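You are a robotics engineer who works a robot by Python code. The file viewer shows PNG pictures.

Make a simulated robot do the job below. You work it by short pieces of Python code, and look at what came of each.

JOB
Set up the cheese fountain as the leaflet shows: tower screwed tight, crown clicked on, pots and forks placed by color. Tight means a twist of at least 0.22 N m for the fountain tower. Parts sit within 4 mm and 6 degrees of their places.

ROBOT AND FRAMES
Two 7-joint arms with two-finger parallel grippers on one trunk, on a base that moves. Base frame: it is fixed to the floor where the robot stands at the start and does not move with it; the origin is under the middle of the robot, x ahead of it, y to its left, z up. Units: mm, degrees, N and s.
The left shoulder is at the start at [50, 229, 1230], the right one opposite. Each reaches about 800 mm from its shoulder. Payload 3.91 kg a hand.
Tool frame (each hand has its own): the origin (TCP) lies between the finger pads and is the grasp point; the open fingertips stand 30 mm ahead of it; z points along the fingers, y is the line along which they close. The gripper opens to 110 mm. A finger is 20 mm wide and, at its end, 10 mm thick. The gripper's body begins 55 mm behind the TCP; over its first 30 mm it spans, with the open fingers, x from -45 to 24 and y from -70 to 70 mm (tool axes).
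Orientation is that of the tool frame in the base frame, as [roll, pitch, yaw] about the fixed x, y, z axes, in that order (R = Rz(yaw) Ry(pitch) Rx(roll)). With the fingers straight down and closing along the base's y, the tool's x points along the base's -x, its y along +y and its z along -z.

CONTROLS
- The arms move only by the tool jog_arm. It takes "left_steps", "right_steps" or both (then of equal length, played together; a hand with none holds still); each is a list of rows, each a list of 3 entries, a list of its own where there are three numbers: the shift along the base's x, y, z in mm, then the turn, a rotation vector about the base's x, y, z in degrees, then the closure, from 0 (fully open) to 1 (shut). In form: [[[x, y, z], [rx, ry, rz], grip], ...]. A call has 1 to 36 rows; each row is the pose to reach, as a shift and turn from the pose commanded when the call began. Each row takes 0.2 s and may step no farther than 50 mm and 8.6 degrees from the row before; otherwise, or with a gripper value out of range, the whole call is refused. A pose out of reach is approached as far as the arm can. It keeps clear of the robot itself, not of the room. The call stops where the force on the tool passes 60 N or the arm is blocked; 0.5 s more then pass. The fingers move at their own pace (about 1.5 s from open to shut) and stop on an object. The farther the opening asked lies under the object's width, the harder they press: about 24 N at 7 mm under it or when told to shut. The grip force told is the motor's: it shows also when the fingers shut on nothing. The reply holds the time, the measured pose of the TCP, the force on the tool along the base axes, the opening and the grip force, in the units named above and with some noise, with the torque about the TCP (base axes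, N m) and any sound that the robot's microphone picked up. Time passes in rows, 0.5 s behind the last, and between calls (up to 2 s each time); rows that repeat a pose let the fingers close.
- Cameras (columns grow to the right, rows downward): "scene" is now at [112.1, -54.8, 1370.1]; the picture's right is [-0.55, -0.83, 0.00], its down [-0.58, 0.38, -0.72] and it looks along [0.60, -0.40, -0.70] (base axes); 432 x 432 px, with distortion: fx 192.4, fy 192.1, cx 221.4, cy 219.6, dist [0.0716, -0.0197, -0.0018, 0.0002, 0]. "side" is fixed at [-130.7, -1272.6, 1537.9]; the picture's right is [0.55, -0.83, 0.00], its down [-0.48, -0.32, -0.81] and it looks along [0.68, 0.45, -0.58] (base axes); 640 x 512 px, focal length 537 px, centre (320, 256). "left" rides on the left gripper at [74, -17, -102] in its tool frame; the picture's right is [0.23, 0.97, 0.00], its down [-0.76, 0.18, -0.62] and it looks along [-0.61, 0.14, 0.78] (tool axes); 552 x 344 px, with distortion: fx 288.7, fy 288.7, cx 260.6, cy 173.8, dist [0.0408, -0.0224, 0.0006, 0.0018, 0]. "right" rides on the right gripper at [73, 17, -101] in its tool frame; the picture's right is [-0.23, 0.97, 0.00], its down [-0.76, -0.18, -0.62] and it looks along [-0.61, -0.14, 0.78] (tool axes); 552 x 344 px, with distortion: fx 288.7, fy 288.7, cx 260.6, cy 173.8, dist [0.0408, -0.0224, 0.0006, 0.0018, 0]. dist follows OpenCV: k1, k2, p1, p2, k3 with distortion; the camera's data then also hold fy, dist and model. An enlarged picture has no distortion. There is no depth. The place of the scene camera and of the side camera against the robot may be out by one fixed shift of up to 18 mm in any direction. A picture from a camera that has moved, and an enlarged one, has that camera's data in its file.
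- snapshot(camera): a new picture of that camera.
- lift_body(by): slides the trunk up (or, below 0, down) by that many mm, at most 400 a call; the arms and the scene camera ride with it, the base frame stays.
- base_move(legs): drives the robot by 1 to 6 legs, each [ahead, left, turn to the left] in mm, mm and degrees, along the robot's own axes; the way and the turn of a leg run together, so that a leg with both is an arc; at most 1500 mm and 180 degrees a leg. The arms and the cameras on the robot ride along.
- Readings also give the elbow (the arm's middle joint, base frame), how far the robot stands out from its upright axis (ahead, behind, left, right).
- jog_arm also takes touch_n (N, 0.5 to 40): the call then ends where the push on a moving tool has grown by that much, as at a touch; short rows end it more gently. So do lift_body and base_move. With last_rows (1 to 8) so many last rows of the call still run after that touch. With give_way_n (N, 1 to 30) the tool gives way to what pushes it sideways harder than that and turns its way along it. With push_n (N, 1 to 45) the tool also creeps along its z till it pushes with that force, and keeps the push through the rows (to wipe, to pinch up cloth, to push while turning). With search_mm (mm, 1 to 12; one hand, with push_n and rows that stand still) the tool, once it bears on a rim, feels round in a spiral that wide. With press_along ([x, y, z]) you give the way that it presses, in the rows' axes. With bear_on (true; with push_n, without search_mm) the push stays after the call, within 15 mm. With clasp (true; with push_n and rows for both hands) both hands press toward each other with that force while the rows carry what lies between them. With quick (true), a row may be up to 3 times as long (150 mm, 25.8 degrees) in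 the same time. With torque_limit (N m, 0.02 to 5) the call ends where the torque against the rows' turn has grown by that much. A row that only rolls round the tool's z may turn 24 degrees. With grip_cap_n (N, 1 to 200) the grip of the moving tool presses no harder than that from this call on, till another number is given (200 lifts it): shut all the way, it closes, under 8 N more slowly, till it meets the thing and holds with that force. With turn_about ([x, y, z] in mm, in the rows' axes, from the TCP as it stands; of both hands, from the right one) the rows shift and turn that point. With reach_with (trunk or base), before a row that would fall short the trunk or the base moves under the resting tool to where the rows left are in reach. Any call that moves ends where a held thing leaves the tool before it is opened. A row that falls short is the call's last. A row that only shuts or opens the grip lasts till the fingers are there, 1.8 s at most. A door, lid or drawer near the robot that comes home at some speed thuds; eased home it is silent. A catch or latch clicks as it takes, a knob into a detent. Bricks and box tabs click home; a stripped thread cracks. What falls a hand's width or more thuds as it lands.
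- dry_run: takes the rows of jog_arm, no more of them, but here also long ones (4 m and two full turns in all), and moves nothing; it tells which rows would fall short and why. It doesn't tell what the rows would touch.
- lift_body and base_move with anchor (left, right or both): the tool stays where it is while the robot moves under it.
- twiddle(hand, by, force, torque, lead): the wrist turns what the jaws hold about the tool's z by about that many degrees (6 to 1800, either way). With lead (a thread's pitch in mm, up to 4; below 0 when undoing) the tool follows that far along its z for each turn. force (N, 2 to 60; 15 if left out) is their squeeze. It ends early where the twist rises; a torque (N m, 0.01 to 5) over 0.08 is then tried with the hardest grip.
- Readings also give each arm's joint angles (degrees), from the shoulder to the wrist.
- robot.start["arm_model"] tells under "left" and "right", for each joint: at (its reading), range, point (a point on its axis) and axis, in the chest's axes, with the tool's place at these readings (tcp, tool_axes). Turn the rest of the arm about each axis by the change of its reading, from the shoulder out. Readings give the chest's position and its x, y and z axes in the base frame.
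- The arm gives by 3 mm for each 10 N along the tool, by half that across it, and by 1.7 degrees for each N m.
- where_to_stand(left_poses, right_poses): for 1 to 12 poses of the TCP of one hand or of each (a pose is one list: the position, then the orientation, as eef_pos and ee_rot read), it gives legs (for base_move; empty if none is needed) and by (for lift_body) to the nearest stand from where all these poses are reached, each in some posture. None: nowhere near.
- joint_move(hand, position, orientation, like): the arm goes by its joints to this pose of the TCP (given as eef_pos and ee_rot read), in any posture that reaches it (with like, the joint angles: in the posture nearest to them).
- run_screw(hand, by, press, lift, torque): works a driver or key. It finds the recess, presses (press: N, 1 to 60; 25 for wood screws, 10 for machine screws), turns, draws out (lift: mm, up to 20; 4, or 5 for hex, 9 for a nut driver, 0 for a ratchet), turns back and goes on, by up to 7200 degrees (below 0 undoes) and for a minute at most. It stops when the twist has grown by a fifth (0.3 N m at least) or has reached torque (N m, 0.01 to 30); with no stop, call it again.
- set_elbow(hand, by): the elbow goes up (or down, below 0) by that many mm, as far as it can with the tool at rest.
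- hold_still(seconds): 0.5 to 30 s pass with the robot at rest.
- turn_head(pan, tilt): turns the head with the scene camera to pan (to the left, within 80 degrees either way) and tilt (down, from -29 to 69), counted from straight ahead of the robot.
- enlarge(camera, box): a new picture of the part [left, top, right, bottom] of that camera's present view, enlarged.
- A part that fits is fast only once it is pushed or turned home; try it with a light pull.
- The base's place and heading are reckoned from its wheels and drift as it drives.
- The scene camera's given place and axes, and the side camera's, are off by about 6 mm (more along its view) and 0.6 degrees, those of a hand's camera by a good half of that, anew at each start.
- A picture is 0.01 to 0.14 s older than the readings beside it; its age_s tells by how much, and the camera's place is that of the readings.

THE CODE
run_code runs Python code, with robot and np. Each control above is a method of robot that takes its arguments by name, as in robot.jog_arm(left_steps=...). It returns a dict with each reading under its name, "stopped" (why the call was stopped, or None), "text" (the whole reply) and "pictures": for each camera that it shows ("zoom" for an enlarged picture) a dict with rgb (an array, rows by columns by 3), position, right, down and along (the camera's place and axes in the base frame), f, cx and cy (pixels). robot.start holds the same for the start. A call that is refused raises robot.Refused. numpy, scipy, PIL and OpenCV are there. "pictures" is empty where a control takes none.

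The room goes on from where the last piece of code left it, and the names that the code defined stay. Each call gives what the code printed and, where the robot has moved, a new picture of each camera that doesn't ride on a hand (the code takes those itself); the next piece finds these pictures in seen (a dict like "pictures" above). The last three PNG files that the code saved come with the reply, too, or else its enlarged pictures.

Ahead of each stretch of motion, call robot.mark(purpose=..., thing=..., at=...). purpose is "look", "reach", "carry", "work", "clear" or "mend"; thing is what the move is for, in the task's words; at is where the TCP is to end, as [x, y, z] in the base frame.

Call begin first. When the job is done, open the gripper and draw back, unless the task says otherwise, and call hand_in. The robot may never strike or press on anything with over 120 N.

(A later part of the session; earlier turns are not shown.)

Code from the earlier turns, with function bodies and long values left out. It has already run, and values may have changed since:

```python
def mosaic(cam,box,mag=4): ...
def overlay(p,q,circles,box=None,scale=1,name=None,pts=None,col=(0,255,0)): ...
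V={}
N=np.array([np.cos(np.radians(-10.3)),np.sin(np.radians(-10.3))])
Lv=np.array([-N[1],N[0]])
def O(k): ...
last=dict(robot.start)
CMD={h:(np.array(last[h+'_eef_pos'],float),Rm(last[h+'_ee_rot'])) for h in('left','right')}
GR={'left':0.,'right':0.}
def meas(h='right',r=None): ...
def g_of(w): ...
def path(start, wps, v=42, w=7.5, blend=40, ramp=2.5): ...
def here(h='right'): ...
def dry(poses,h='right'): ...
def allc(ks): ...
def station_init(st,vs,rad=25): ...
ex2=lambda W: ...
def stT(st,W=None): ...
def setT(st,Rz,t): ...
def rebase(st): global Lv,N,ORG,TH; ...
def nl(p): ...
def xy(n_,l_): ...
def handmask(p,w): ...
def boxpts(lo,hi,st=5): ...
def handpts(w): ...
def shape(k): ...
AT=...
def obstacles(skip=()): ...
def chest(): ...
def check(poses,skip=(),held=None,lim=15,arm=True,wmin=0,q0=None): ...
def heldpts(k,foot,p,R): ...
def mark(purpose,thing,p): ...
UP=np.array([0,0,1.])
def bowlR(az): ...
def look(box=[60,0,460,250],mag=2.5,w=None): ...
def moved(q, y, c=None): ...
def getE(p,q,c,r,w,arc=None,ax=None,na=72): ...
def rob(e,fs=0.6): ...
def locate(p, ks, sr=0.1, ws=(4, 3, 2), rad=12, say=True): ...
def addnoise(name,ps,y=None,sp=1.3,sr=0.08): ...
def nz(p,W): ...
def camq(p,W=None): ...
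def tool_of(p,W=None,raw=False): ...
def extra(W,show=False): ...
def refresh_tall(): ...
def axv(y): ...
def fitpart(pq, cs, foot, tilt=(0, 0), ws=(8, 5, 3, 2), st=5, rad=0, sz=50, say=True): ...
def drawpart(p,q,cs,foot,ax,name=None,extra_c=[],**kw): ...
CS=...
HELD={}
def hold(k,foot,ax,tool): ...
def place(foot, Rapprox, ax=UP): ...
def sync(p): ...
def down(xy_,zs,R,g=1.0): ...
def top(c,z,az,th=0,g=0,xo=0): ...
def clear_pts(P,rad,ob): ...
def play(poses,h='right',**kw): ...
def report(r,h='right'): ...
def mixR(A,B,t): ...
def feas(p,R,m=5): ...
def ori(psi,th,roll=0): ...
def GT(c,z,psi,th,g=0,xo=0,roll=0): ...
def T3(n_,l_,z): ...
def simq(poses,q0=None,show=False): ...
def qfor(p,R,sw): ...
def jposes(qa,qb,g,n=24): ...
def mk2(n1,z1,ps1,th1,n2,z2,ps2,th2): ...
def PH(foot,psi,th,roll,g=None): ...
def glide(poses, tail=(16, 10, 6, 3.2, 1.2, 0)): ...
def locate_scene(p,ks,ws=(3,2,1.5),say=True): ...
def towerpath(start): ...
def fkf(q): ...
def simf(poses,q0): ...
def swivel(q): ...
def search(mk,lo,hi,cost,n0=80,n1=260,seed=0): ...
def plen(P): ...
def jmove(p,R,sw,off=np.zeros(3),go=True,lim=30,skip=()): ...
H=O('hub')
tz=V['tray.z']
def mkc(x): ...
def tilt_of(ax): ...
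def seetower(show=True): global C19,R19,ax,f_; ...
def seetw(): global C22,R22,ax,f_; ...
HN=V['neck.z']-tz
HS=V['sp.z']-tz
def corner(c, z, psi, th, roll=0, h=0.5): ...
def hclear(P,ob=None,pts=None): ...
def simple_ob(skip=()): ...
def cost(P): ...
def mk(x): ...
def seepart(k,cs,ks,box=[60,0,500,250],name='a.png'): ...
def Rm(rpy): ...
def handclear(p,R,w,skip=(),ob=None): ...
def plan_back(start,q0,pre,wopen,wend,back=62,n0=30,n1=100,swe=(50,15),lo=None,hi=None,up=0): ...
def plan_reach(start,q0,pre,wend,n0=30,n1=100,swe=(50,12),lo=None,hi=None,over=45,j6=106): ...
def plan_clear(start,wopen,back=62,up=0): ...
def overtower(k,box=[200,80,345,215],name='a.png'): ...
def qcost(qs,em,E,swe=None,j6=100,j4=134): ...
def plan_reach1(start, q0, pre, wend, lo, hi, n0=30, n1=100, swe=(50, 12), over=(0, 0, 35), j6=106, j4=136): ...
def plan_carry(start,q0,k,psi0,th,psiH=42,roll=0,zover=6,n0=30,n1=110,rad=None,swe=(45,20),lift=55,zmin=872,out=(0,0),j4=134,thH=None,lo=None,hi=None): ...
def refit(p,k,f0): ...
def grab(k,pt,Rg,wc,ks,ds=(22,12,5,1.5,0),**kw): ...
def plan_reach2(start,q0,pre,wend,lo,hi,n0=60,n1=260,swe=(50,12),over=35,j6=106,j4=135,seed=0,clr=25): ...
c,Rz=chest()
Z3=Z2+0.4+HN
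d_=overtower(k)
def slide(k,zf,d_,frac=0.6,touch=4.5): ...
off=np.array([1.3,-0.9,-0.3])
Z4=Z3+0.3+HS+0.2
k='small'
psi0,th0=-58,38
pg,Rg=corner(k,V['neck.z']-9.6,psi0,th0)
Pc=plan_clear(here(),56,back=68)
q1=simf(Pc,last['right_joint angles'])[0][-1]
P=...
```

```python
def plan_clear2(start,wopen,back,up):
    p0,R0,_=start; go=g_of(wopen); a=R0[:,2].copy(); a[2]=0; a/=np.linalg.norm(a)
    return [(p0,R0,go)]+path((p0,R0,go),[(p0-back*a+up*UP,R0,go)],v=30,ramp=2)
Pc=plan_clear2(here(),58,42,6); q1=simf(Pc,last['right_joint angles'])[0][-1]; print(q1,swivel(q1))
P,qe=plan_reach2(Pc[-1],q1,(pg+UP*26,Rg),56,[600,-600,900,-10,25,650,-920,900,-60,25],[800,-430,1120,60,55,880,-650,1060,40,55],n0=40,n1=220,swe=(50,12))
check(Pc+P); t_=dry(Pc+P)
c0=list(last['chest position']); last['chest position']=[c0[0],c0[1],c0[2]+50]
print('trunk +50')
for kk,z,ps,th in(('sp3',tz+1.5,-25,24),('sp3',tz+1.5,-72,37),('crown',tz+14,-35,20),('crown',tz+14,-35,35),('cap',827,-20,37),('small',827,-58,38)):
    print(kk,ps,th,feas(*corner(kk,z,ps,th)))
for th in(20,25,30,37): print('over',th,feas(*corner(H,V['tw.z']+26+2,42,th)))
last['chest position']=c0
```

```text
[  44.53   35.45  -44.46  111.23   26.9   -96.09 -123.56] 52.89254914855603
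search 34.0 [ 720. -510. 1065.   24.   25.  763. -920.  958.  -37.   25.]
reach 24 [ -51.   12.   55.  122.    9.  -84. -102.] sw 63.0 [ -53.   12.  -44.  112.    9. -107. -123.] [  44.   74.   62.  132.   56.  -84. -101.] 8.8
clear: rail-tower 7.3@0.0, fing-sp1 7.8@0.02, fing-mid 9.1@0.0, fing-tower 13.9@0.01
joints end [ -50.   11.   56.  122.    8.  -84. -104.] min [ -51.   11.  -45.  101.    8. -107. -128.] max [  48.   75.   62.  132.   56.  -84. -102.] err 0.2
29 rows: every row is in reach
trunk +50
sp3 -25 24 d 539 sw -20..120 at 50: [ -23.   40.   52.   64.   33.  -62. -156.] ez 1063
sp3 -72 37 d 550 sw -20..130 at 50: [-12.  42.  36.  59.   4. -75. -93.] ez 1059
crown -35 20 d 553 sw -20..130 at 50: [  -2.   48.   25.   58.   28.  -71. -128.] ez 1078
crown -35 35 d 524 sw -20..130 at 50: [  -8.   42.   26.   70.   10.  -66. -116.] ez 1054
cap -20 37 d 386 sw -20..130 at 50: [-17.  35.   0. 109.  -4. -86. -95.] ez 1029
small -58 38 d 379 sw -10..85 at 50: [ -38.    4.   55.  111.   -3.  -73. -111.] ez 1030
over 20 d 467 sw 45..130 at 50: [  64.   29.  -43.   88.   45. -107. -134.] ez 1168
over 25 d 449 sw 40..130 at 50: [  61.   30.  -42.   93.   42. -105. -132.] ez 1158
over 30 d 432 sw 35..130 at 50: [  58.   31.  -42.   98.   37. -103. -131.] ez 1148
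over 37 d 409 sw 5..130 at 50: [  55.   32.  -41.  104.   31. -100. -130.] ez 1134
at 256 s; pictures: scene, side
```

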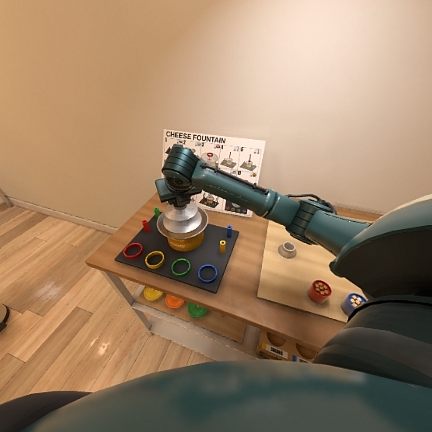

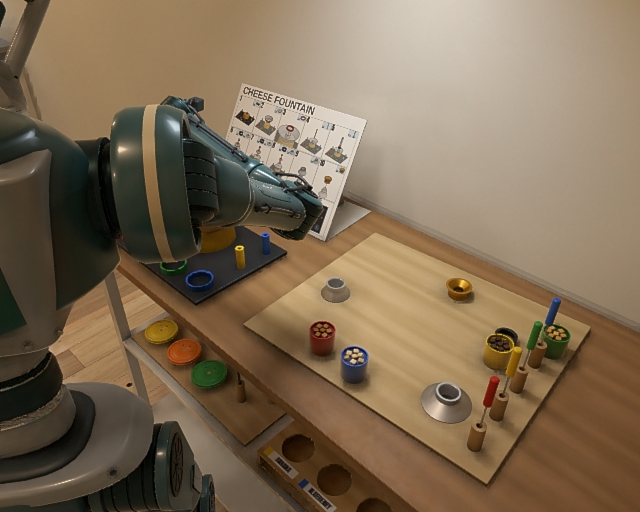

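```python
Pc=plan_clear2(here(),58,42,6); q1=simf(Pc,last['right_joint angles'])[0][-1]
last['chest position']=[c0[0],c0[1],c0[2]+50]
try:
    st=(Pc[-1][0]+UP*50,Pc[-1][1],Pc[-1][2])
    P,qe=plan_reach2(st,q1,(pg+UP*26,Rg),56,[600,-600,900,-10,25,650,-920,900,-60,25],[800,-430,1120,60,55,880,-650,1060,40,55],n0=40,n1=220,swe=(50,12))
    q1b=qfor(st[0],st[1],38); print((Rz@fkf(q1b)[2][3]-Rz@fkf(q1)[2][3]))
    P,qe=plan_reach2(st,q1b,(pg+UP*26,Rg),56,[600,-600,900,-10,25,650,-920,900,-60,25],[800,-430,1120,60,55,880,-650,1060,40,55],n0=40,n1=120,swe=(45,10))
finally: last['chest position']=c0
```

```text
search 31.6 [ 800. -558. 1074.   -4.   25.  757. -920. 1007.  -15.   26.]
reach 28 [ -46.    9.   52.  115.    2.  -77. -103.] sw 60.0 [ -53.    9.  -44.  112.    2. -105. -130.] [ 44.  74.  63. 125.  51. -77. -98.] 7.8
[-33.1   18.14 -38.55]
search 17.7 [ 715. -479. 1058.   35.   25.  767. -806. 1019.  -11.   36.]
reach 24 [ -43.    7.   54.  115.    1.  -77. -108.] sw 55.0 [ -45.    7.  -32.  112.    1. -105. -135.] [  36.   51.   56.  133.   35.  -77. -108.] 1.4
at 256 s; pictures: none, as the robot has not moved
```

```python
ob=obstacles(('sp3','small'))
for th in(20,24,28,32,37):
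    row=[]
    for psi in list(range(-95,-55,5))+list(range(-40,1,5)):
        p,R=corner('sp3',tz+1.8,psi,th); c=min([handclear(p,R,w,ob=ob)[0] for w in(50,42)],key=lambda x:x[1][0]); row.append(f'{psi}:{c[0]}{c[1][0]:.0f}')
    print(th,' '.join(row))
```

```text
20 -95:pY-4 -90:pY-4 -85:pY-3 -80:pY-2 -75:pY-2 -70:pY-3 -65:pY-4 -60:pY-5 -40:pY0 -35:pY2 -30:pY6 -25:fB7 -20:fB2 -15:fB-1 -10:fB-2 -5:fB-2 0:fB-3
24 -95:pY-4 -90:pY-4 -85:pY-3 -80:pY-2 -75:pY-2 -70:pY-3 -65:pY-4 -60:pY-5 -40:pY-2 -35:pY-0 -30:pY2 -25:pY5 -20:fB8 -15:fB3 -10:fB-0 -5:fB-2 0:fB-3
28 -95:pY-3 -90:pY-3 -85:pY-3 -80:pY-2 -75:pY-2 -70:pY-3 -65:pY-4 -60:pY-5 -40:pY-4 -35:pY-3 -30:pY-0 -25:pY2 -20:pY5 -15:pY7 -10:fB3 -5:fB-0 0:fB-3
32 -95:pY-2 -90:pY-3 -85:pY-3 -80:pY-2 -75:pY-2 -70:pY-3 -65:pY-4 -60:pY-5 -40:pY-7 -35:pY-4 -30:pY-3 -25:pY-1 -20:pY2 -15:pY3 -10:pY5 -5:fB4 0:fB-1
37 -95:pY-1 -90:pY-2 -85:pY-3 -80:pY-2 -75:pY-2 -70:pY-3 -65:pY-4 -60:pY-5 -40:pY-9 -35:pY-7 -30:pY-6 -25:pY-4 -20:pY-2 -15:pY-1 -10:pY1 -5:pY2 0:fG2
at 256 s; pictures: none, as the robot has not moved
```

```python
Pc=plan_clear2(here(),58,42,12); q1=simf(Pc,last['right_joint angles'])[0][-1]
q1b=qfor(Pc[-1][0],Pc[-1][1],35); de=(Rz@fkf(q1b)[2][3]-Rz@fkf(q1)[2][3])[2]; print(q1b.round(),de)
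P,qe=plan_reach2(Pc[-1],q1b,(pg+UP*26,Rg),56,[620,-600,930,-10,28,650,-920,900,-60,28],[800,-440,1080,60,50,860,-650,1060,40,50],n0=40,n1=160,swe=(45,10))
check(Pc); check(P,q0=q1b)
```

```text
[  35.   24.  -29.  111.   15. -102. -138.] -50.90020507799241
search 17.0 [ 690. -505. 1002.   28.   39.  788. -785.  963.  -17.   37.]
reach 23 [ -45.    8.   59.  122.    6.  -85. -110.] sw 55.0 [ -46.    8.  -28.  113.    6. -103. -137.] [  34.   44.   62.  135.   17.  -85. -110.] 1.0
clear: rail-tower 7.3@0.0, fing-sp1 7.8@0.14, fing-mid 9.1@0.0, fing-tower 13.9@0.14
joints end [  45.   35.  -44.  111.   27.  -97. -124.] min [  45.   33.  -45.  101.   27.  -97. -128.] max [  48.   35.  -44.  111.   27.  -91. -124.] err 0.1
clear: 
joints end [ -44.    8.   59.  122.    5.  -85. -111.] min [ -45.    8.  -28.  113.    5. -103. -137.] max [  34.   44.   62.  135.   17.  -85. -111.] err 0.2
at 256 s; pictures: none, as the robot has not moved
```

```python
mark('clear','second spacer',Pc[-1][0]); r=play(Pc)
mark('reach','small tier',pg)
r=robot.set_elbow(hand='right',by=-50); report(r)
q1=np.array(last['right_joint angles']); qs,em,E=simf(P,q1); print(swivel(q1),qs.min(0).round(),qs.max(0).round(),em, meas()[0]-CMD['right'][0])
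if qs[:,1].max()<62 and qs[:,5].min()>-111 and np.linalg.norm(meas()[0]-CMD['right'][0])<4 and 'every row' in dry(P):
    r=play(P)
    Pk,fk_=seepart(k,CS[k],['small','pY','sp3','pG'],box=[60,0,500,300])
```

```text
t 258.0 stop: None | eef_pos=[577.0, -459.4, 1017.7] ee_rot=[179.6, -36.2, 33.3] wrist_force=[0.1, -0.4, 0.1] ft_torque=[-0.02, 0.02, 0.01] width=58.1 grip_force=0.1 joint angles=[45.3, 35.3, -44.8, 111.5, 27.0, -96.9, -123.2] elbow=[509.2, -795.3, 1053.6] chest z 1228.7 
t 258.9 stop: None | eef_pos=[578.0, -459.1, 1018.8] ee_rot=[179.7, -36.0, 33.2] wrist_force=[-0.3, -0.5, 0.0] ft_torque=[0.03, 0.0, -0.01] width=58.1 grip_force=0.0 joint angles=[36.3, 25.1, -30.8, 111.4, 16.5, -101.9, -135.8] elbow=[469.6, -773.2, 1010.5] chest z 1228.3 
37.15063002128519 [ -48.    9.  -30.  113.    7. -103. -136.] [  35.   48.   61.  135.   19.  -85. -108.] 1.0960468823083787 [ 1.23 -0.14  1.  ]
23 rows: every row is in reach
t 263.6 stop: None | eef_pos=[486.7, -1098.1, 882.9] ee_rot=[179.9, -38.0, -66.8] wrist_force=[0.3, 0.6, -0.4] ft_torque=[0.0, 0.01, -0.02] width=55.7 grip_force=0.1 joint angles=[-47.6, 8.9, 57.3, 123.0, 6.7, -84.4, -107.0] elbow=[143.4, -1007.3, 1017.9] chest z 1228.4 
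tool [  487.94 -1098.49   881.81] minus cmd [-0.04  0.47 -1.  ] [-0.07  0.09 -0.1 ]
located: off [ 0.01  0.07  0.82 -0.05 -0.    0.12] sd [0.08 0.08 0.15 0.07 0.07 0.04] res 0.17 n 129 tool [  487.95 -1098.43   882.63]
located-read [ 1.25 -0.33 -0.27] located-cmd [-0.03  0.54 -0.18] [-0.12  0.09  0.02]
part: foot [  491.95 -1108.22   809.07] tilt [ 0.   -0.01] sd [0.04 0.04 0.15 0.05 0.05] res 0.17 n 188
small moved [0.02 0.03 0.18]
at 264 s; pictures: scene, side, a.png
```

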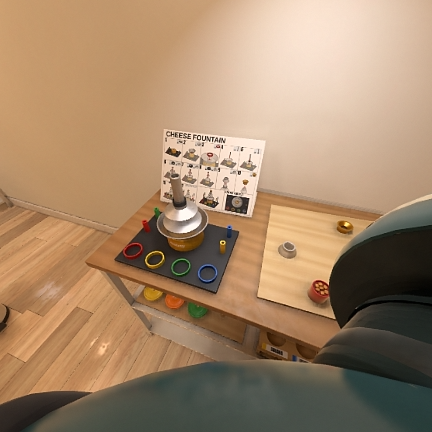

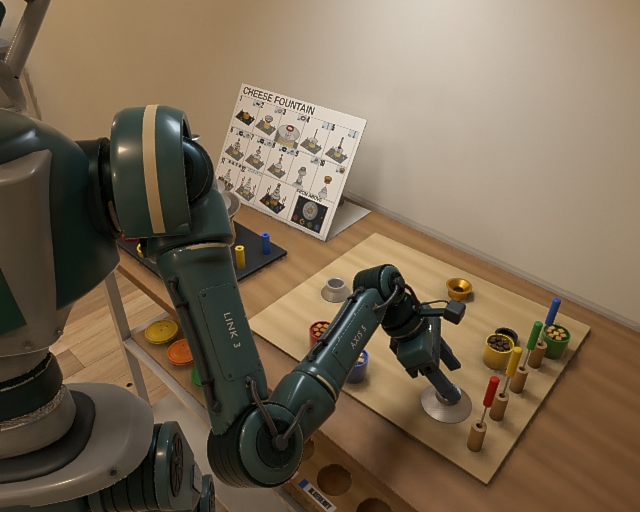

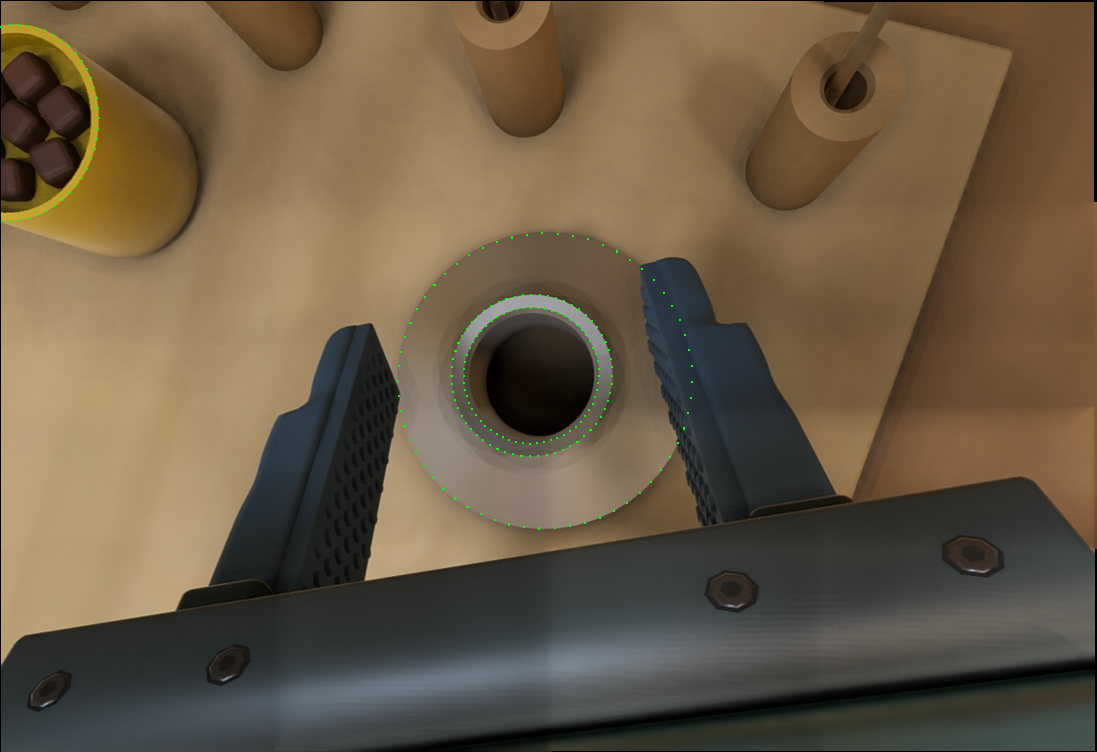

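```python
F1=look([0,0,552,200],3); locate(F1,['small','pY'],0.08,rad=10)
Pg,f,ax=grab(k,pg+[0,-0.3,0.2],Rg,30,['pY','small'],ds=(21,11,4,1.2,0))
hold(k,f,UP,Pg['tool']); print(HELD['foot'], last['chest position'], last['trunk travel left (down, up)'])
# plan: trunk lift of 48 as the lift-off
c0=list(last['chest position']); up=48
last['chest position']=[c0[0],c0[1],c0[2]+up]
try:
    p0,R0,g=here(); st=(p0+UP*up,R0,g)
    P,qe=plan_carry(st,last['right_joint angles'],k,psi0,th0,psiH=42,zmin=900,swe=(35,6),j4=135,lift=15,lo=[660,-850,900,-50,660,0],hi=[850,-560,1040,60,740,55])
    check(P,held=HELD['pts'],wmin=40)
    Pd=down(H,np.linspace(V['tw.z']+6,Z4,15),P[-1][1],GR['right']); check(Pd,q0=qe,wmin=40)
finally: last['chest position']=c0
```

```text
tool [  487.94 -1098.49   881.81] minus cmd [-0.04  0.47 -1.  ] [-0.07  0.09 -0.1 ]
located: off [0.05 0.03 0.86 0.01 0.05 0.11] sd [0.06 0.08 0.16 0.07 0.06 0.03] res 0.22 n 150 tool [  487.98 -1098.46   882.67]
t 265.5 stop: None | eef_pos=[488.9, -1097.4, 856.1] ee_rot=[179.9, -38.0, -66.8] wrist_force=[0.4, -0.5, 1.3] ft_torque=[0.0, 0.05, 0.0] width=39.0 grip_force=22.2 joint angles=[-46.5, 8.3, 54.4, 119.2, 4.0, -80.6, -105.8] elbow=[141.0, -1000.6, 1011.8] chest z 1228.4 
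tool [  489.19 -1098.13   856.59] minus cmd [ 1.21  1.14 -0.41] [-0.01  0.15 -0.02]
located: off [-1.04 -1.1  -0.13 -0.   -0.   -0.  ] sd [0.08 0.06 0.28 0.08 0.08 0.08] res 0.14 n 61 tool [  488.15 -1099.23   856.46]
located-cmd [ 0.17  0.04 -0.54]
part: foot [  492.09 -1108.42   809.13] tilt [-0.46 -0.43] sd [0.11 0.09 0.22 0.18 0.22] res 0.12 n 142
small moved [ 0.16 -0.17  0.24]
[-21.22  -0.15  43.48] [57.1, -682.4, 1228.4] [-450.0, 53.0]
search 18.1 [ 781. -583.  970.   20.  710.   50.]
carry 26 [  48.   25.  -31.  104.   21. -103. -138.] sw 39.0 [ -47.    9.  -31.  104.    5. -106. -145.] [  49.   47.   56.  134.   36.  -82. -106.] 1.1
clear: held-tower 9.0@0.99
joints end [  48.   25.  -31.  104.   21. -103. -138.] min [ -47.    9.  -31.  104.    5. -106. -145.] max [  49.   47.   56.  135.   35.  -82. -106.] err 0.2
clear: fing-tower 5.2@0.27
joints end [  38.   26.  -34.  102.   16.  -91. -136.] min [  38.   25.  -34.  102.   16. -103. -138.] max [  48.   26.  -31.  104.   21.  -91. -136.] err 0.2
at 266 s; pictures: scene, side, b.png
```

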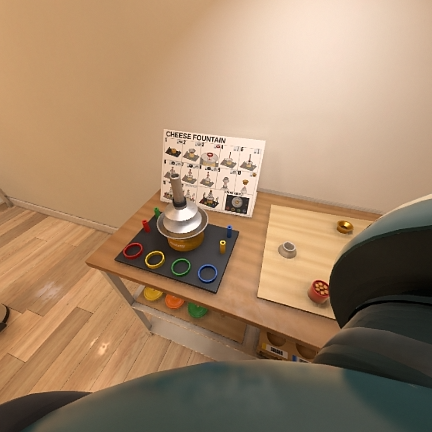

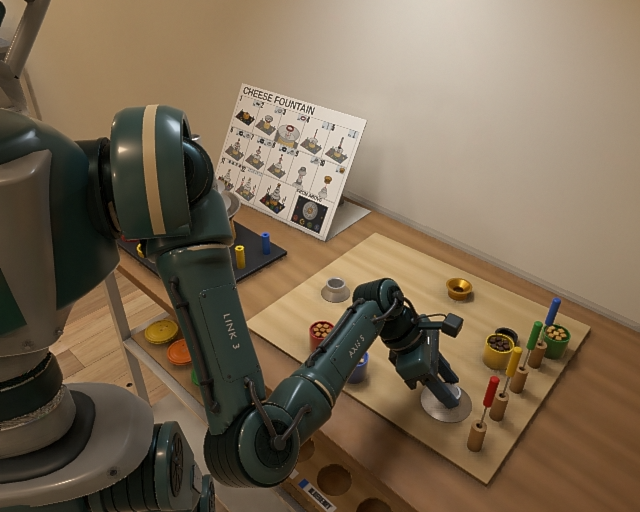

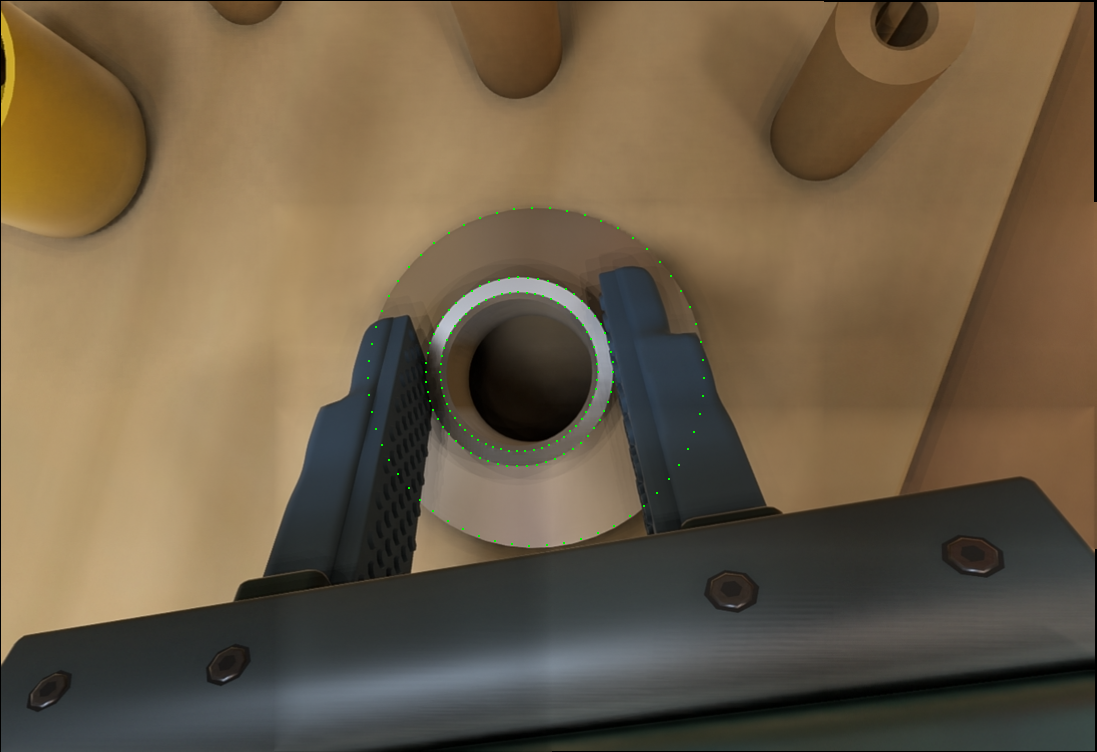

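```python
def lift(by,**kw):
    r=robot.lift_body(by=by,**kw); report(r)
    if 'anchor' not in kw:
        for h in CMD: CMD[h]=(CMD[h][0]+UP*by,CMD[h][1])
    print('read-cmd',meas()[0]-CMD['right'][0]); return r
mark('carry','small tier',place([*H,Z4],P[-1][1])[0])
r=lift(up)
if np.linalg.norm(meas()[0]-CMD['right'][0])<4 and 'every row' in dry(P):
    r=play(P); d_=overtower(k)
```

```text
t 266.7 stop: None | eef_pos=[488.2, -1099.3, 902.8] ee_rot=[179.9, -37.9, -66.8] wrist_force=[0.7, 0.2, -1.2] ft_torque=[0.03, 0.02, -0.02] width=39.0 grip_force=22.6 joint angles=[-45.9, 7.9, 54.8, 119.1, 3.8, -80.6, -106.4] elbow=[144.6, -1001.4, 1056.0] chest z 1277.5 
read-cmd [ 0.22 -0.03 -2.21]
26 rows: every row is in reach
t 272.3 stop: None | eef_pos=[613.5, -436.1, 1125.7] ee_rot=[179.7, -37.9, 33.0] wrist_force=[0.3, 0.1, -0.9] ft_torque=[0.02, -0.03, -0.03] width=39.0 grip_force=22.6 joint angles=[49.7, 27.2, -34.8, 104.0, 23.8, -101.9, -134.6] elbow=[505.8, -746.3, 1109.0] chest z 1277.9 
tool [ 612.5  -434.5  1125.18] minus cmd [0.97 2.52 0.2 ] [-0.01 -0.07 -0.2 ]
part: foot [ 620.95 -429.04 1077.93] tilt [ 0.54 -0.47] sd [0.05 0.06 0.13 0.13 0.11] res 0.25 n 142
inliers 123 part-tower [0.51 0.82 4.86] cmd part-tower [0. 0. 6.] slip [-0.    0.02  0.08] read-cmd [1.97 0.91 0.72]
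at 272 s; pictures: scene, side, a.png
```

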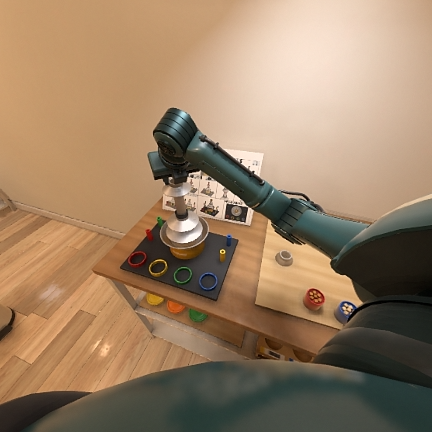

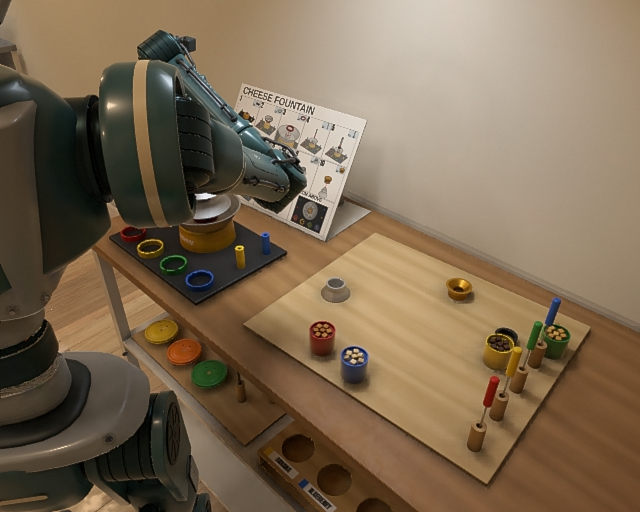

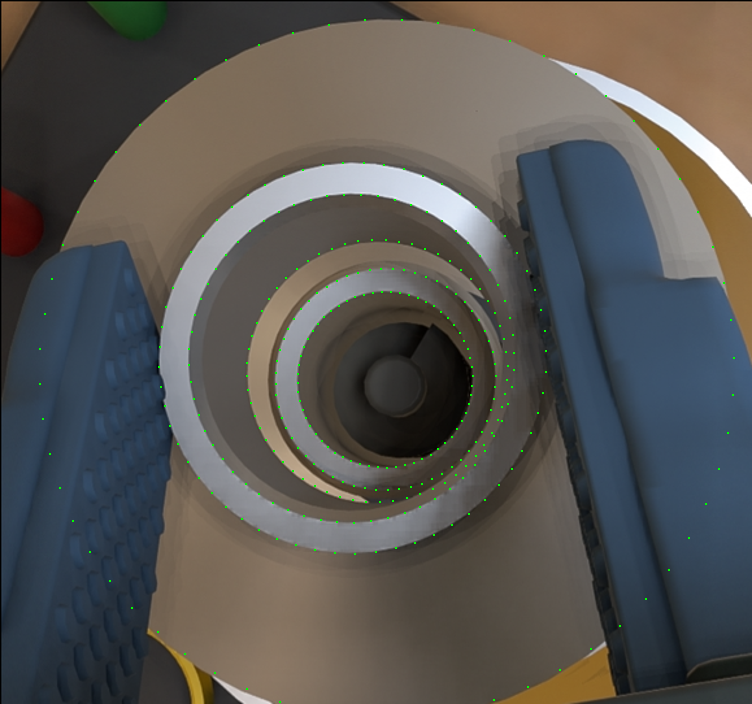

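```python
off=np.array([0.3,1.5,-0.5]); CMD['right']=(CMD['right'][0]+off,CMD['right'][1])
Pq=slide(k,Z4,d_-off,frac=0.4)
```

```text
t 277.6 stop: stopped in row 13 (right hand): the force on the tool changed by as much as was asked; the commanded pose now lies on the row's line, as far along as the tool got | eef_pos=[611.4, -437.7, 1035.1] ee_rot=[179.7, -38.0, 33.0] wrist_force=[0.2, 0.0, 0.0] ft_torque=[0.0, -0.01, 0.02] width=39.0 grip_force=22.1 joint angles=[39.8, 28.6, -37.8, 101.8, 18.3, -90.1, -132.1] elbow=[486.7, -780.1, 1071.9] chest z 1277.3 
  off by [-0.09 -0.82  3.67] 0.26
foot read [ 619.87 -432.3   987.77] want 987.5986013526466
tool [ 611.06 -436.88 1034.38] minus cmd [-0.34  0.82 -0.72] [ 0.05 -0.05 -0.01]
located: off [ 0.1  -0.61  0.68 -0.03  0.    0.1 ] sd [0.22 0.18 0.22 0.06 0.05 0.04] res 0.14 n 357 tool [ 611.16 -437.5  1035.06]
foot seen [ 619.66 -432.06  987.74] [ 619.9  -431.54]
seen-line [-0.33 -0.62 -0.02]
at 278 s; pictures: scene, side, a.png
```

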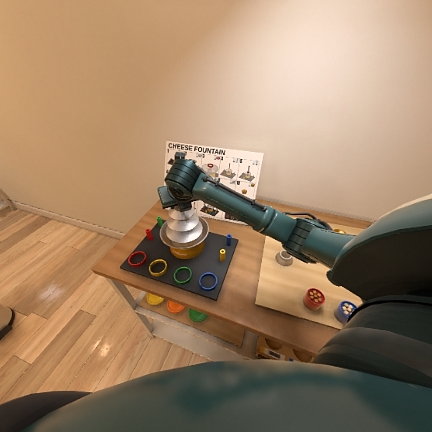

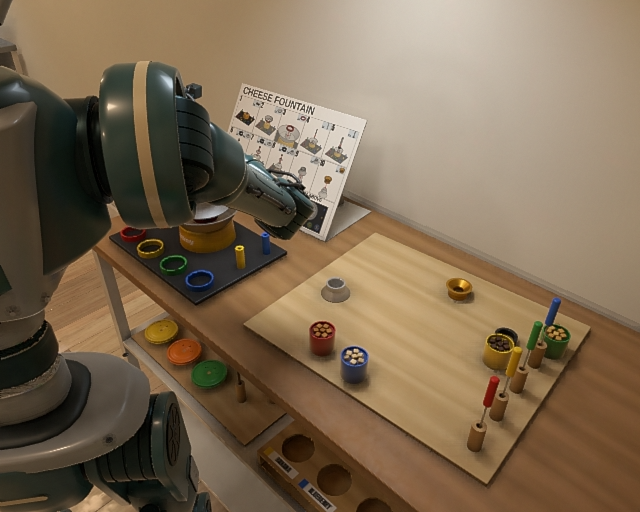

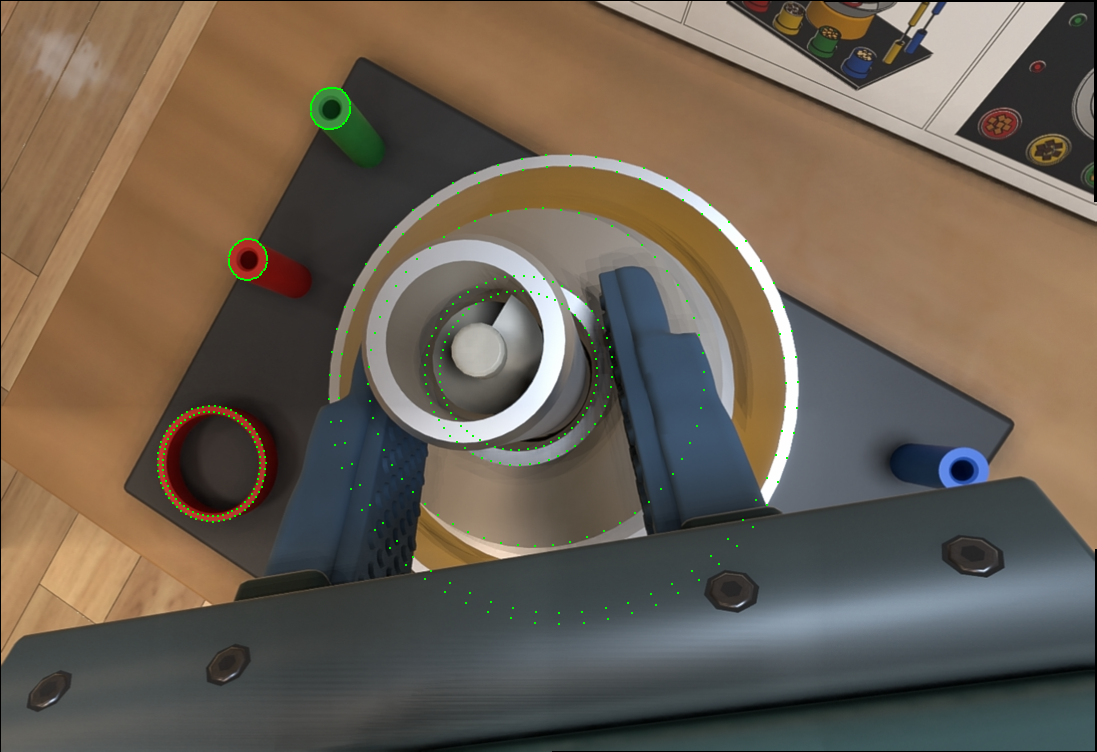

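```python
AT['small']=np.array([*H,Z4+0.1]); Z5=Z4+0.1+HN+0.2
Sd=mosaic('side',[455,285,585,460],6); Sd['st']='S0'; qs_=camq(Sd)
def forkc(k): c=O(k); return [(np.r_[c,tz],11.5),(np.r_[c,859],11.5),(np.r_[c,905],7.5),(np.r_[c,956],7.5)]
cc=[c for x in 'RYGB' for c in forkc('f'+x)]
overlay(Sd,qs_,cc+allc(['pY','pG','sp3']),name='a.png',scale=1.2)
overlay(F1,F1['q'],cc+allc(['pY','pG','sp3']),name='b.png',scale=0.8)
```

```text
at 278 s; pictures: a.png, b.png
```

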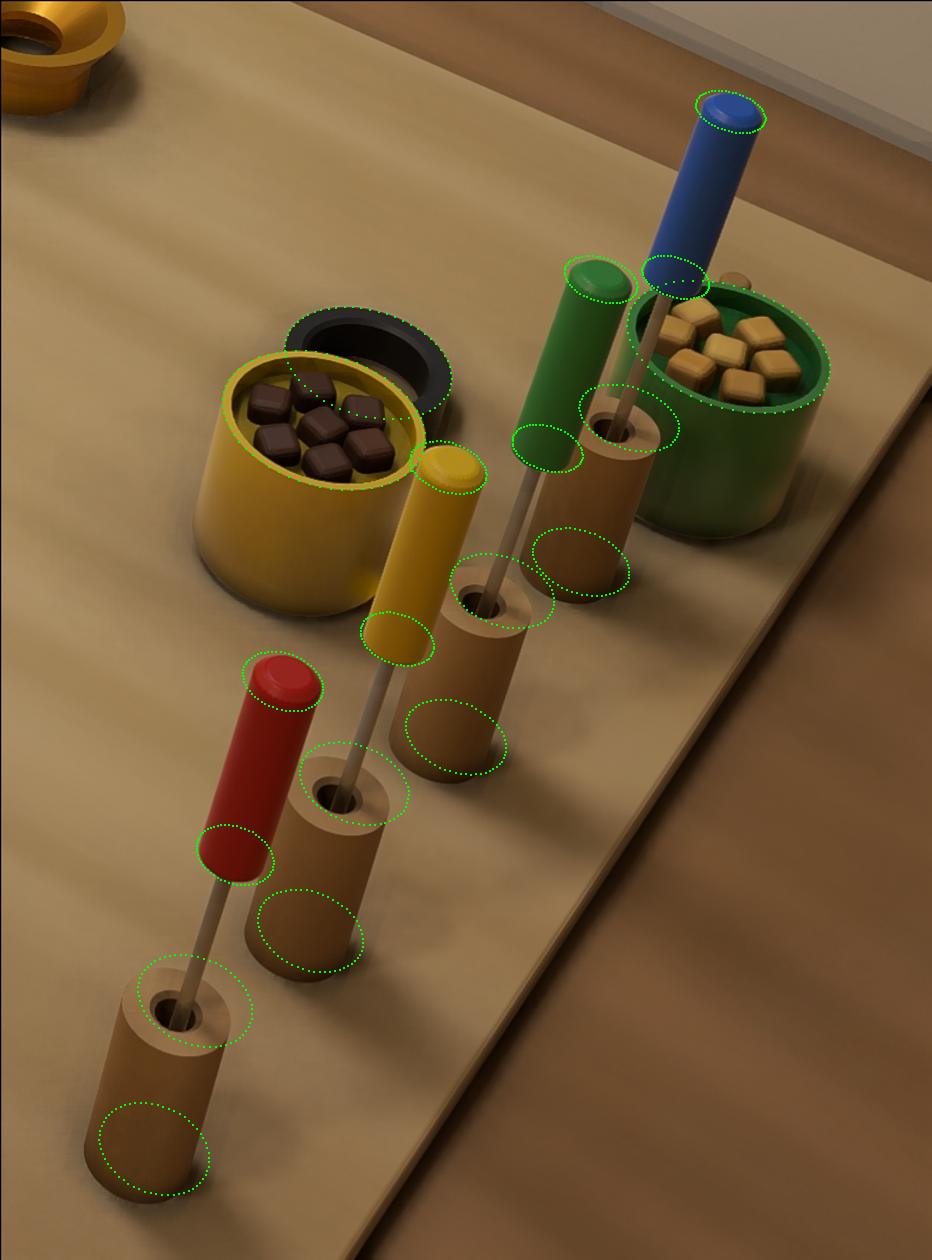

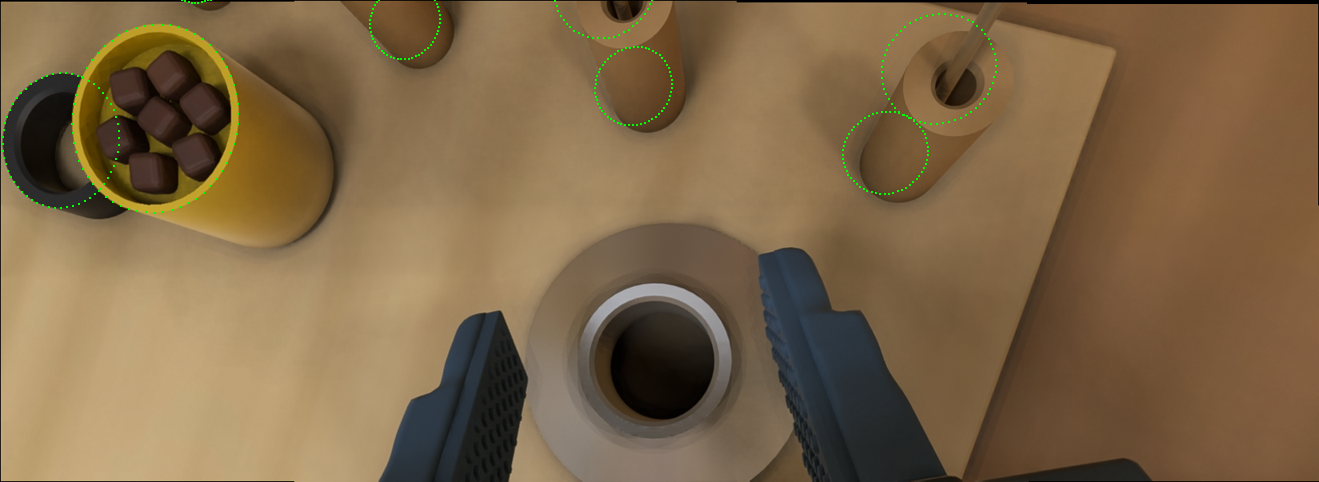

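```python
Sd['wf']=2
ST={}
for x in 'RYGB':
    c=O('f'+x)-3.7*N+1.5*Lv
    pq=[(Sd,qs_)]+([(F1,F1['q'])] if x in 'RY' else [])
    f_,_=fitpart(pq,[(49.7,11.9,None),(49.7,5,None),(0,11.9,None)],np.r_[c,tz],ws=(5,3,2),st=0.01,sz=0.3 if x not in 'R' else 3); ST[x]=f_[:2]; print(x,nl(f_),nl(np.r_[O('f'+x),0])-nl(f_))
cc=[(np.r_[ST[x],z],r) for x in 'RYGB' for z,r in((tz,11.9),(tz+49.7,11.9),(tz+49.7,5))]
overlay(Sd,qs_,cc,name='a.png',scale=1.0); overlay(F1,F1['q'],cc,name='b.png',scale=0.8)
k='sp3'; psi0,th0=-21,25
pg,Rg=corner(k,tz+1.8,psi0,th0)
for w in(54,51,42): print(w,handclear(pg,Rg,w,(k,)))
for o in((0,0,30),(4,8,30),(5,10,45),(10,30,90)): print(o,handclear(pg+np.r_[o[0]*N+o[1]*Lv,o[2]],Rg,52,(k,)),feas(pg+np.r_[o[0]*N+o[1]*Lv,o[2]],Rg))
```

```text
part: foot [  439.55 -1178.38   809.12] tilt [-0. -0.] sd [0.06 0.05 0.09 0.01 0.01] res 1.11 n 230
R [  629.13 -1086.07] [ 4.2  -1.32]
part: foot [  514.41 -1186.03   808.84] tilt [-0.  0.] sd [0.06 0.06 0.11 0.01 0.01] res 0.99 n 216
Y [  704.26 -1081.98] [ 4.41 -0.86]
part: foot [  588.99 -1193.4    808.83] tilt [-0. -0.] sd [0.31 0.09 0.3  0.01 0.01] res 0.93 n 146
G [  779.08 -1077.65] [ 5.22 -1.88]
part: foot [  663.3  -1200.27   808.81] tilt [ 0. -0.] sd [0.35 0.08 0.3  0.01 0.01] res 1.12 n 165
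B [  853.55 -1072.88] [ 5.13 -2.24]
54 [('pY', (6.9, 'fing')), ('fB', (10.0, 'rail'))]
51 [('pY', (6.9, 'fing')), ('fB', (10.0, 'rail'))]
42 [('pY', (6.9, 'fing')), ('fB', (10.0, 'rail'))]
(0, 0, 30) [('fB', (9.9, 'rail')), ('standB', (16.9, 'fing'))] d 522 sw -20..105 at 50: [ -27.   39.   56.   70.   35.  -65. -159.] ez 1067
(4, 8, 30) [('fB', (13.5, 'rail')), ('pY', (20.3, 'fing'))] d 522 sw -20..105 at 50: [ -26.   40.   55.   70.   34.  -65. -158.] ez 1067
(5, 10, 45) [('fB', (14.9, 'rail')), ('pG', (27.4, 'fing'))] d 515 sw -20..100 at 50: [ -27.   40.   56.   73.   34.  -67. -157.] ez 1070
(10, 30, 90) [('fB', (49.2, 'rail')), ('pY', (57.9, 'fing'))] d 494 sw -20..90 at 50: [ -28.   42.   57.   80.   35.  -75. -153.] ez 1080
at 278 s; pictures: a.png, b.png
```

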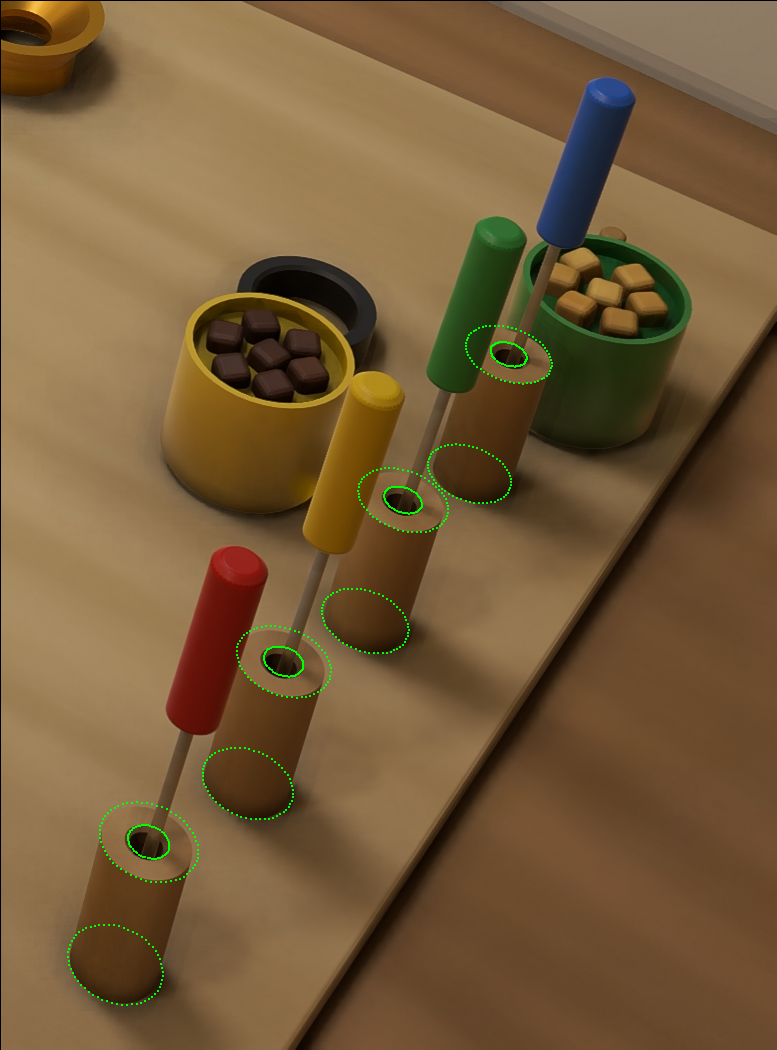

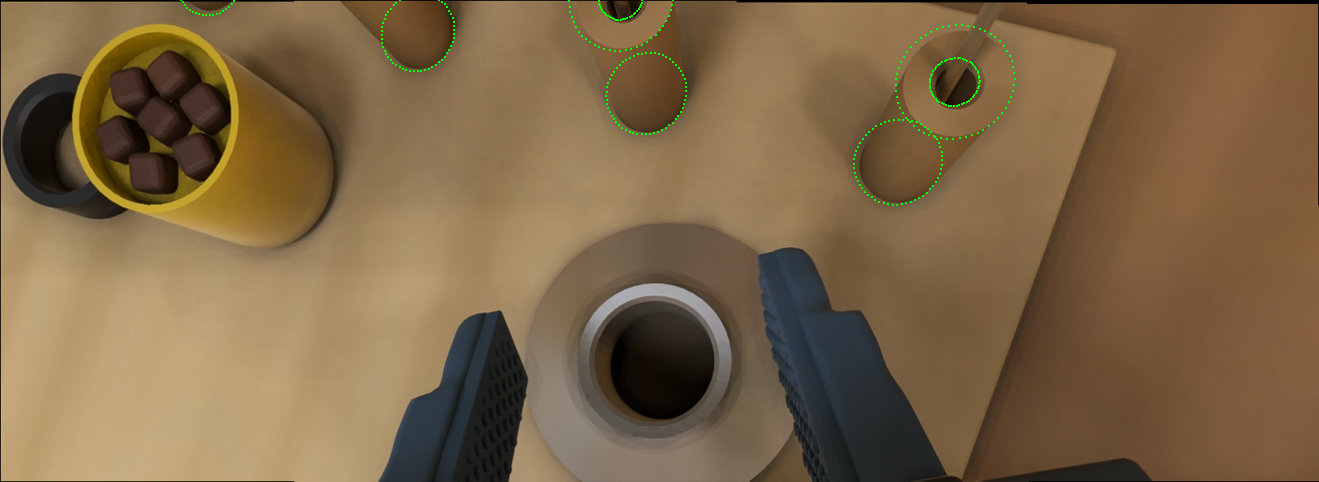

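```python
for x in 'RYGB': V['st'+x+'.x'],V['st'+x+'.y']=ST[x]
def obstacles(skip=()):
    ob=[(k,*c[:2],r,c[2]+a,c[2]+b) for k,c in AT.items() if k not in skip for r,a,b in shape(k)]
    ob+=[('base',*O('hub'),65.5,800,866.5),('hub',*O('hub'),19.9,800,893),('hub',*O('hub'),4,800,909)]
    for c in 'RYGB': ob+=[('r'+c,*O('r'+c),28.9,800,829),('h'+c,*O('h'+c),9,800,864.5),('stand'+c,*O('st'+c),11.3,800,859)]
    return [o for o in ob if o[0] not in skip]
def TO(n_,l_,z): return np.r_[n_*N+l_*Lv,z]
def plan_reach2(start,q0,pre,wend,lo,hi,n0=60,n1=260,swe=(50,12),over=(0,0,35),j6=106,j4=135,seed=0,clr=25):
    ge=g_of(wend); ob=simple_ob()
    def mk(x): return path(start,[(T3(x[0],x[1],x[2]),ori(x[3],x[4]),ge),(T3(x[5],x[6],x[7]),ori(x[8],x[9]),ge),(pre[0]+TO(*over),pre[1],ge),(pre[0],pre[1],ge)],v=42,w=7,blend=[120,120,40,0],ramp=2.5)
    def cost(P): return qcost(*simf(P,q0),swe=swe,j6=j6,j4=j4)+plen(P)+max(0,clr-hclear(P[2:-3],ob))*0.7
    x=search(mk,lo,hi,cost,n0,n1,seed); P=glide(mk(x),(9,4,1,0)); qs,em,E=simf(P,q0); print('reach',len(P),qs[-1].round(0),'sw',swivel(qs[-1]).round(),qs.min(0).round(0),qs.max(0).round(0),round(em,1)); return P,qs[-1]
Pc=plan_clear2(here(),56,42,12); q1=simf(Pc,last['right_joint angles'])[0][-1]; print(q1,swivel(q1))
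pre=(pg+TO(4,8,34),Rg)
P,qe=plan_reach2(Pc[-1],q1,pre,52,[620,-600,930,-10,25,700,-900,930,-30,22],[800,-440,1100,60,50,880,-650,1060,40,45],n0=40,n1=180,swe=(50,12),over=(5,32,50))
check(Pc+P); t_=dry(Pc+P)
```

```text
[  36.7    30.78  -37.35  111.81   18.47  -95.82 -129.33] 44.83940081532096
search 17.0 [ 730. -513. 1045.   15.   32.  800. -731.  998.   23.   22.]
reach 22 [ -33.   44.   51.   71.   41.  -62. -152.] sw 62.0 [ -38.   32.  -37.   71.   19. -103. -152.] [  36.   61.   53.  123.   48.  -62. -118.] 1.9
clear: fing-small 3.2@0.0, fing-tower 13.2@0.0, rail-fB 13.5@0.99
joints end [ -32.   43.   51.   71.   40.  -62. -152.] min [ -37.   29.  -38.   71.   18. -103. -152.] max [  40.   60.   53.  123.   47.  -62. -118.] err 0.2
27 rows: every row is in reach
at 278 s; pictures: scene, side
```

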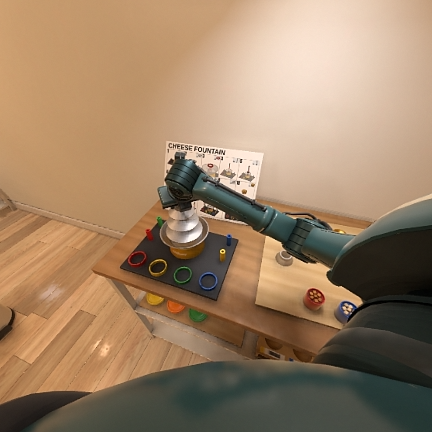

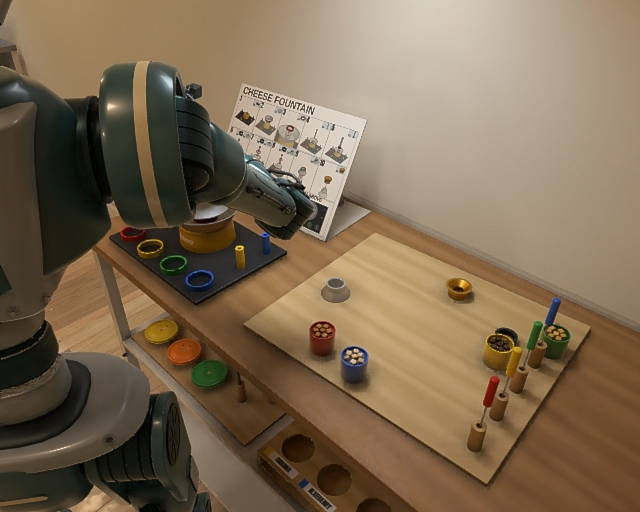

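```python
mark('clear','small tier',Pc[-1][0]); r=play(Pc)
mark('reach','third spacer',pg); r=play(P)
Pk,fk_=seepart(k,CS[k],['pY','sp3','pG','crown'],box=[60,0,552,300])
Sd=mosaic('side',[455,255,585,400],6); Sd['st']='S0'; overlay(Sd,camq(Sd),[],name='b.png')
```

```text
t 279.2 stop: None | eef_pos=[577.0, -459.6, 1045.3] ee_rot=[179.7, -38.0, 33.0] wrist_force=[0.5, 0.9, 0.1] ft_torque=[0.0, 0.0, 0.01] width=56.3 grip_force=0.0 joint angles=[36.8, 30.7, -38.1, 111.8, 18.0, -95.9, -128.5] elbow=[481.4, -796.0, 1068.0] chest z 1277.3 
t 283.8 stop: None | eef_pos=[692.4, -1129.5, 877.8] ee_rot=[179.7, -24.9, -30.1] wrist_force=[0.8, 0.5, -1.0] ft_torque=[0.03, 0.01, 0.02] width=52.8 grip_force=0.1 joint angles=[-33.4, 42.9, 51.4, 72.3, 40.1, -62.7, -151.3] elbow=[327.4, -1046.7, 1089.0] chest z 1277.3 
tool [  693.68 -1129.07   876.65] minus cmd [-0.83 -0.39  0.55] [-0.22  0.26 -0.18]
located: off [ 0.45 -0.32  0.7   0.02  0.08  0.01] sd [0.07 0.08 0.13 0.07 0.07 0.03] res 0.24 n 139 tool [  694.13 -1129.4    877.35]
located-read [ 1.73  0.1  -0.45] located-cmd [-0.38 -0.71  1.25] [-0.2   0.34 -0.17]
part: foot [  692.16 -1137.5    808.99] tilt [0. 0.] sd [0.04 0.05 0.17 0.05 0.05] res 0.15 n 125
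sp3 moved [0.15 0.02 0.1 ]
at 284 s; pictures: scene, side, a.png, b.png
```

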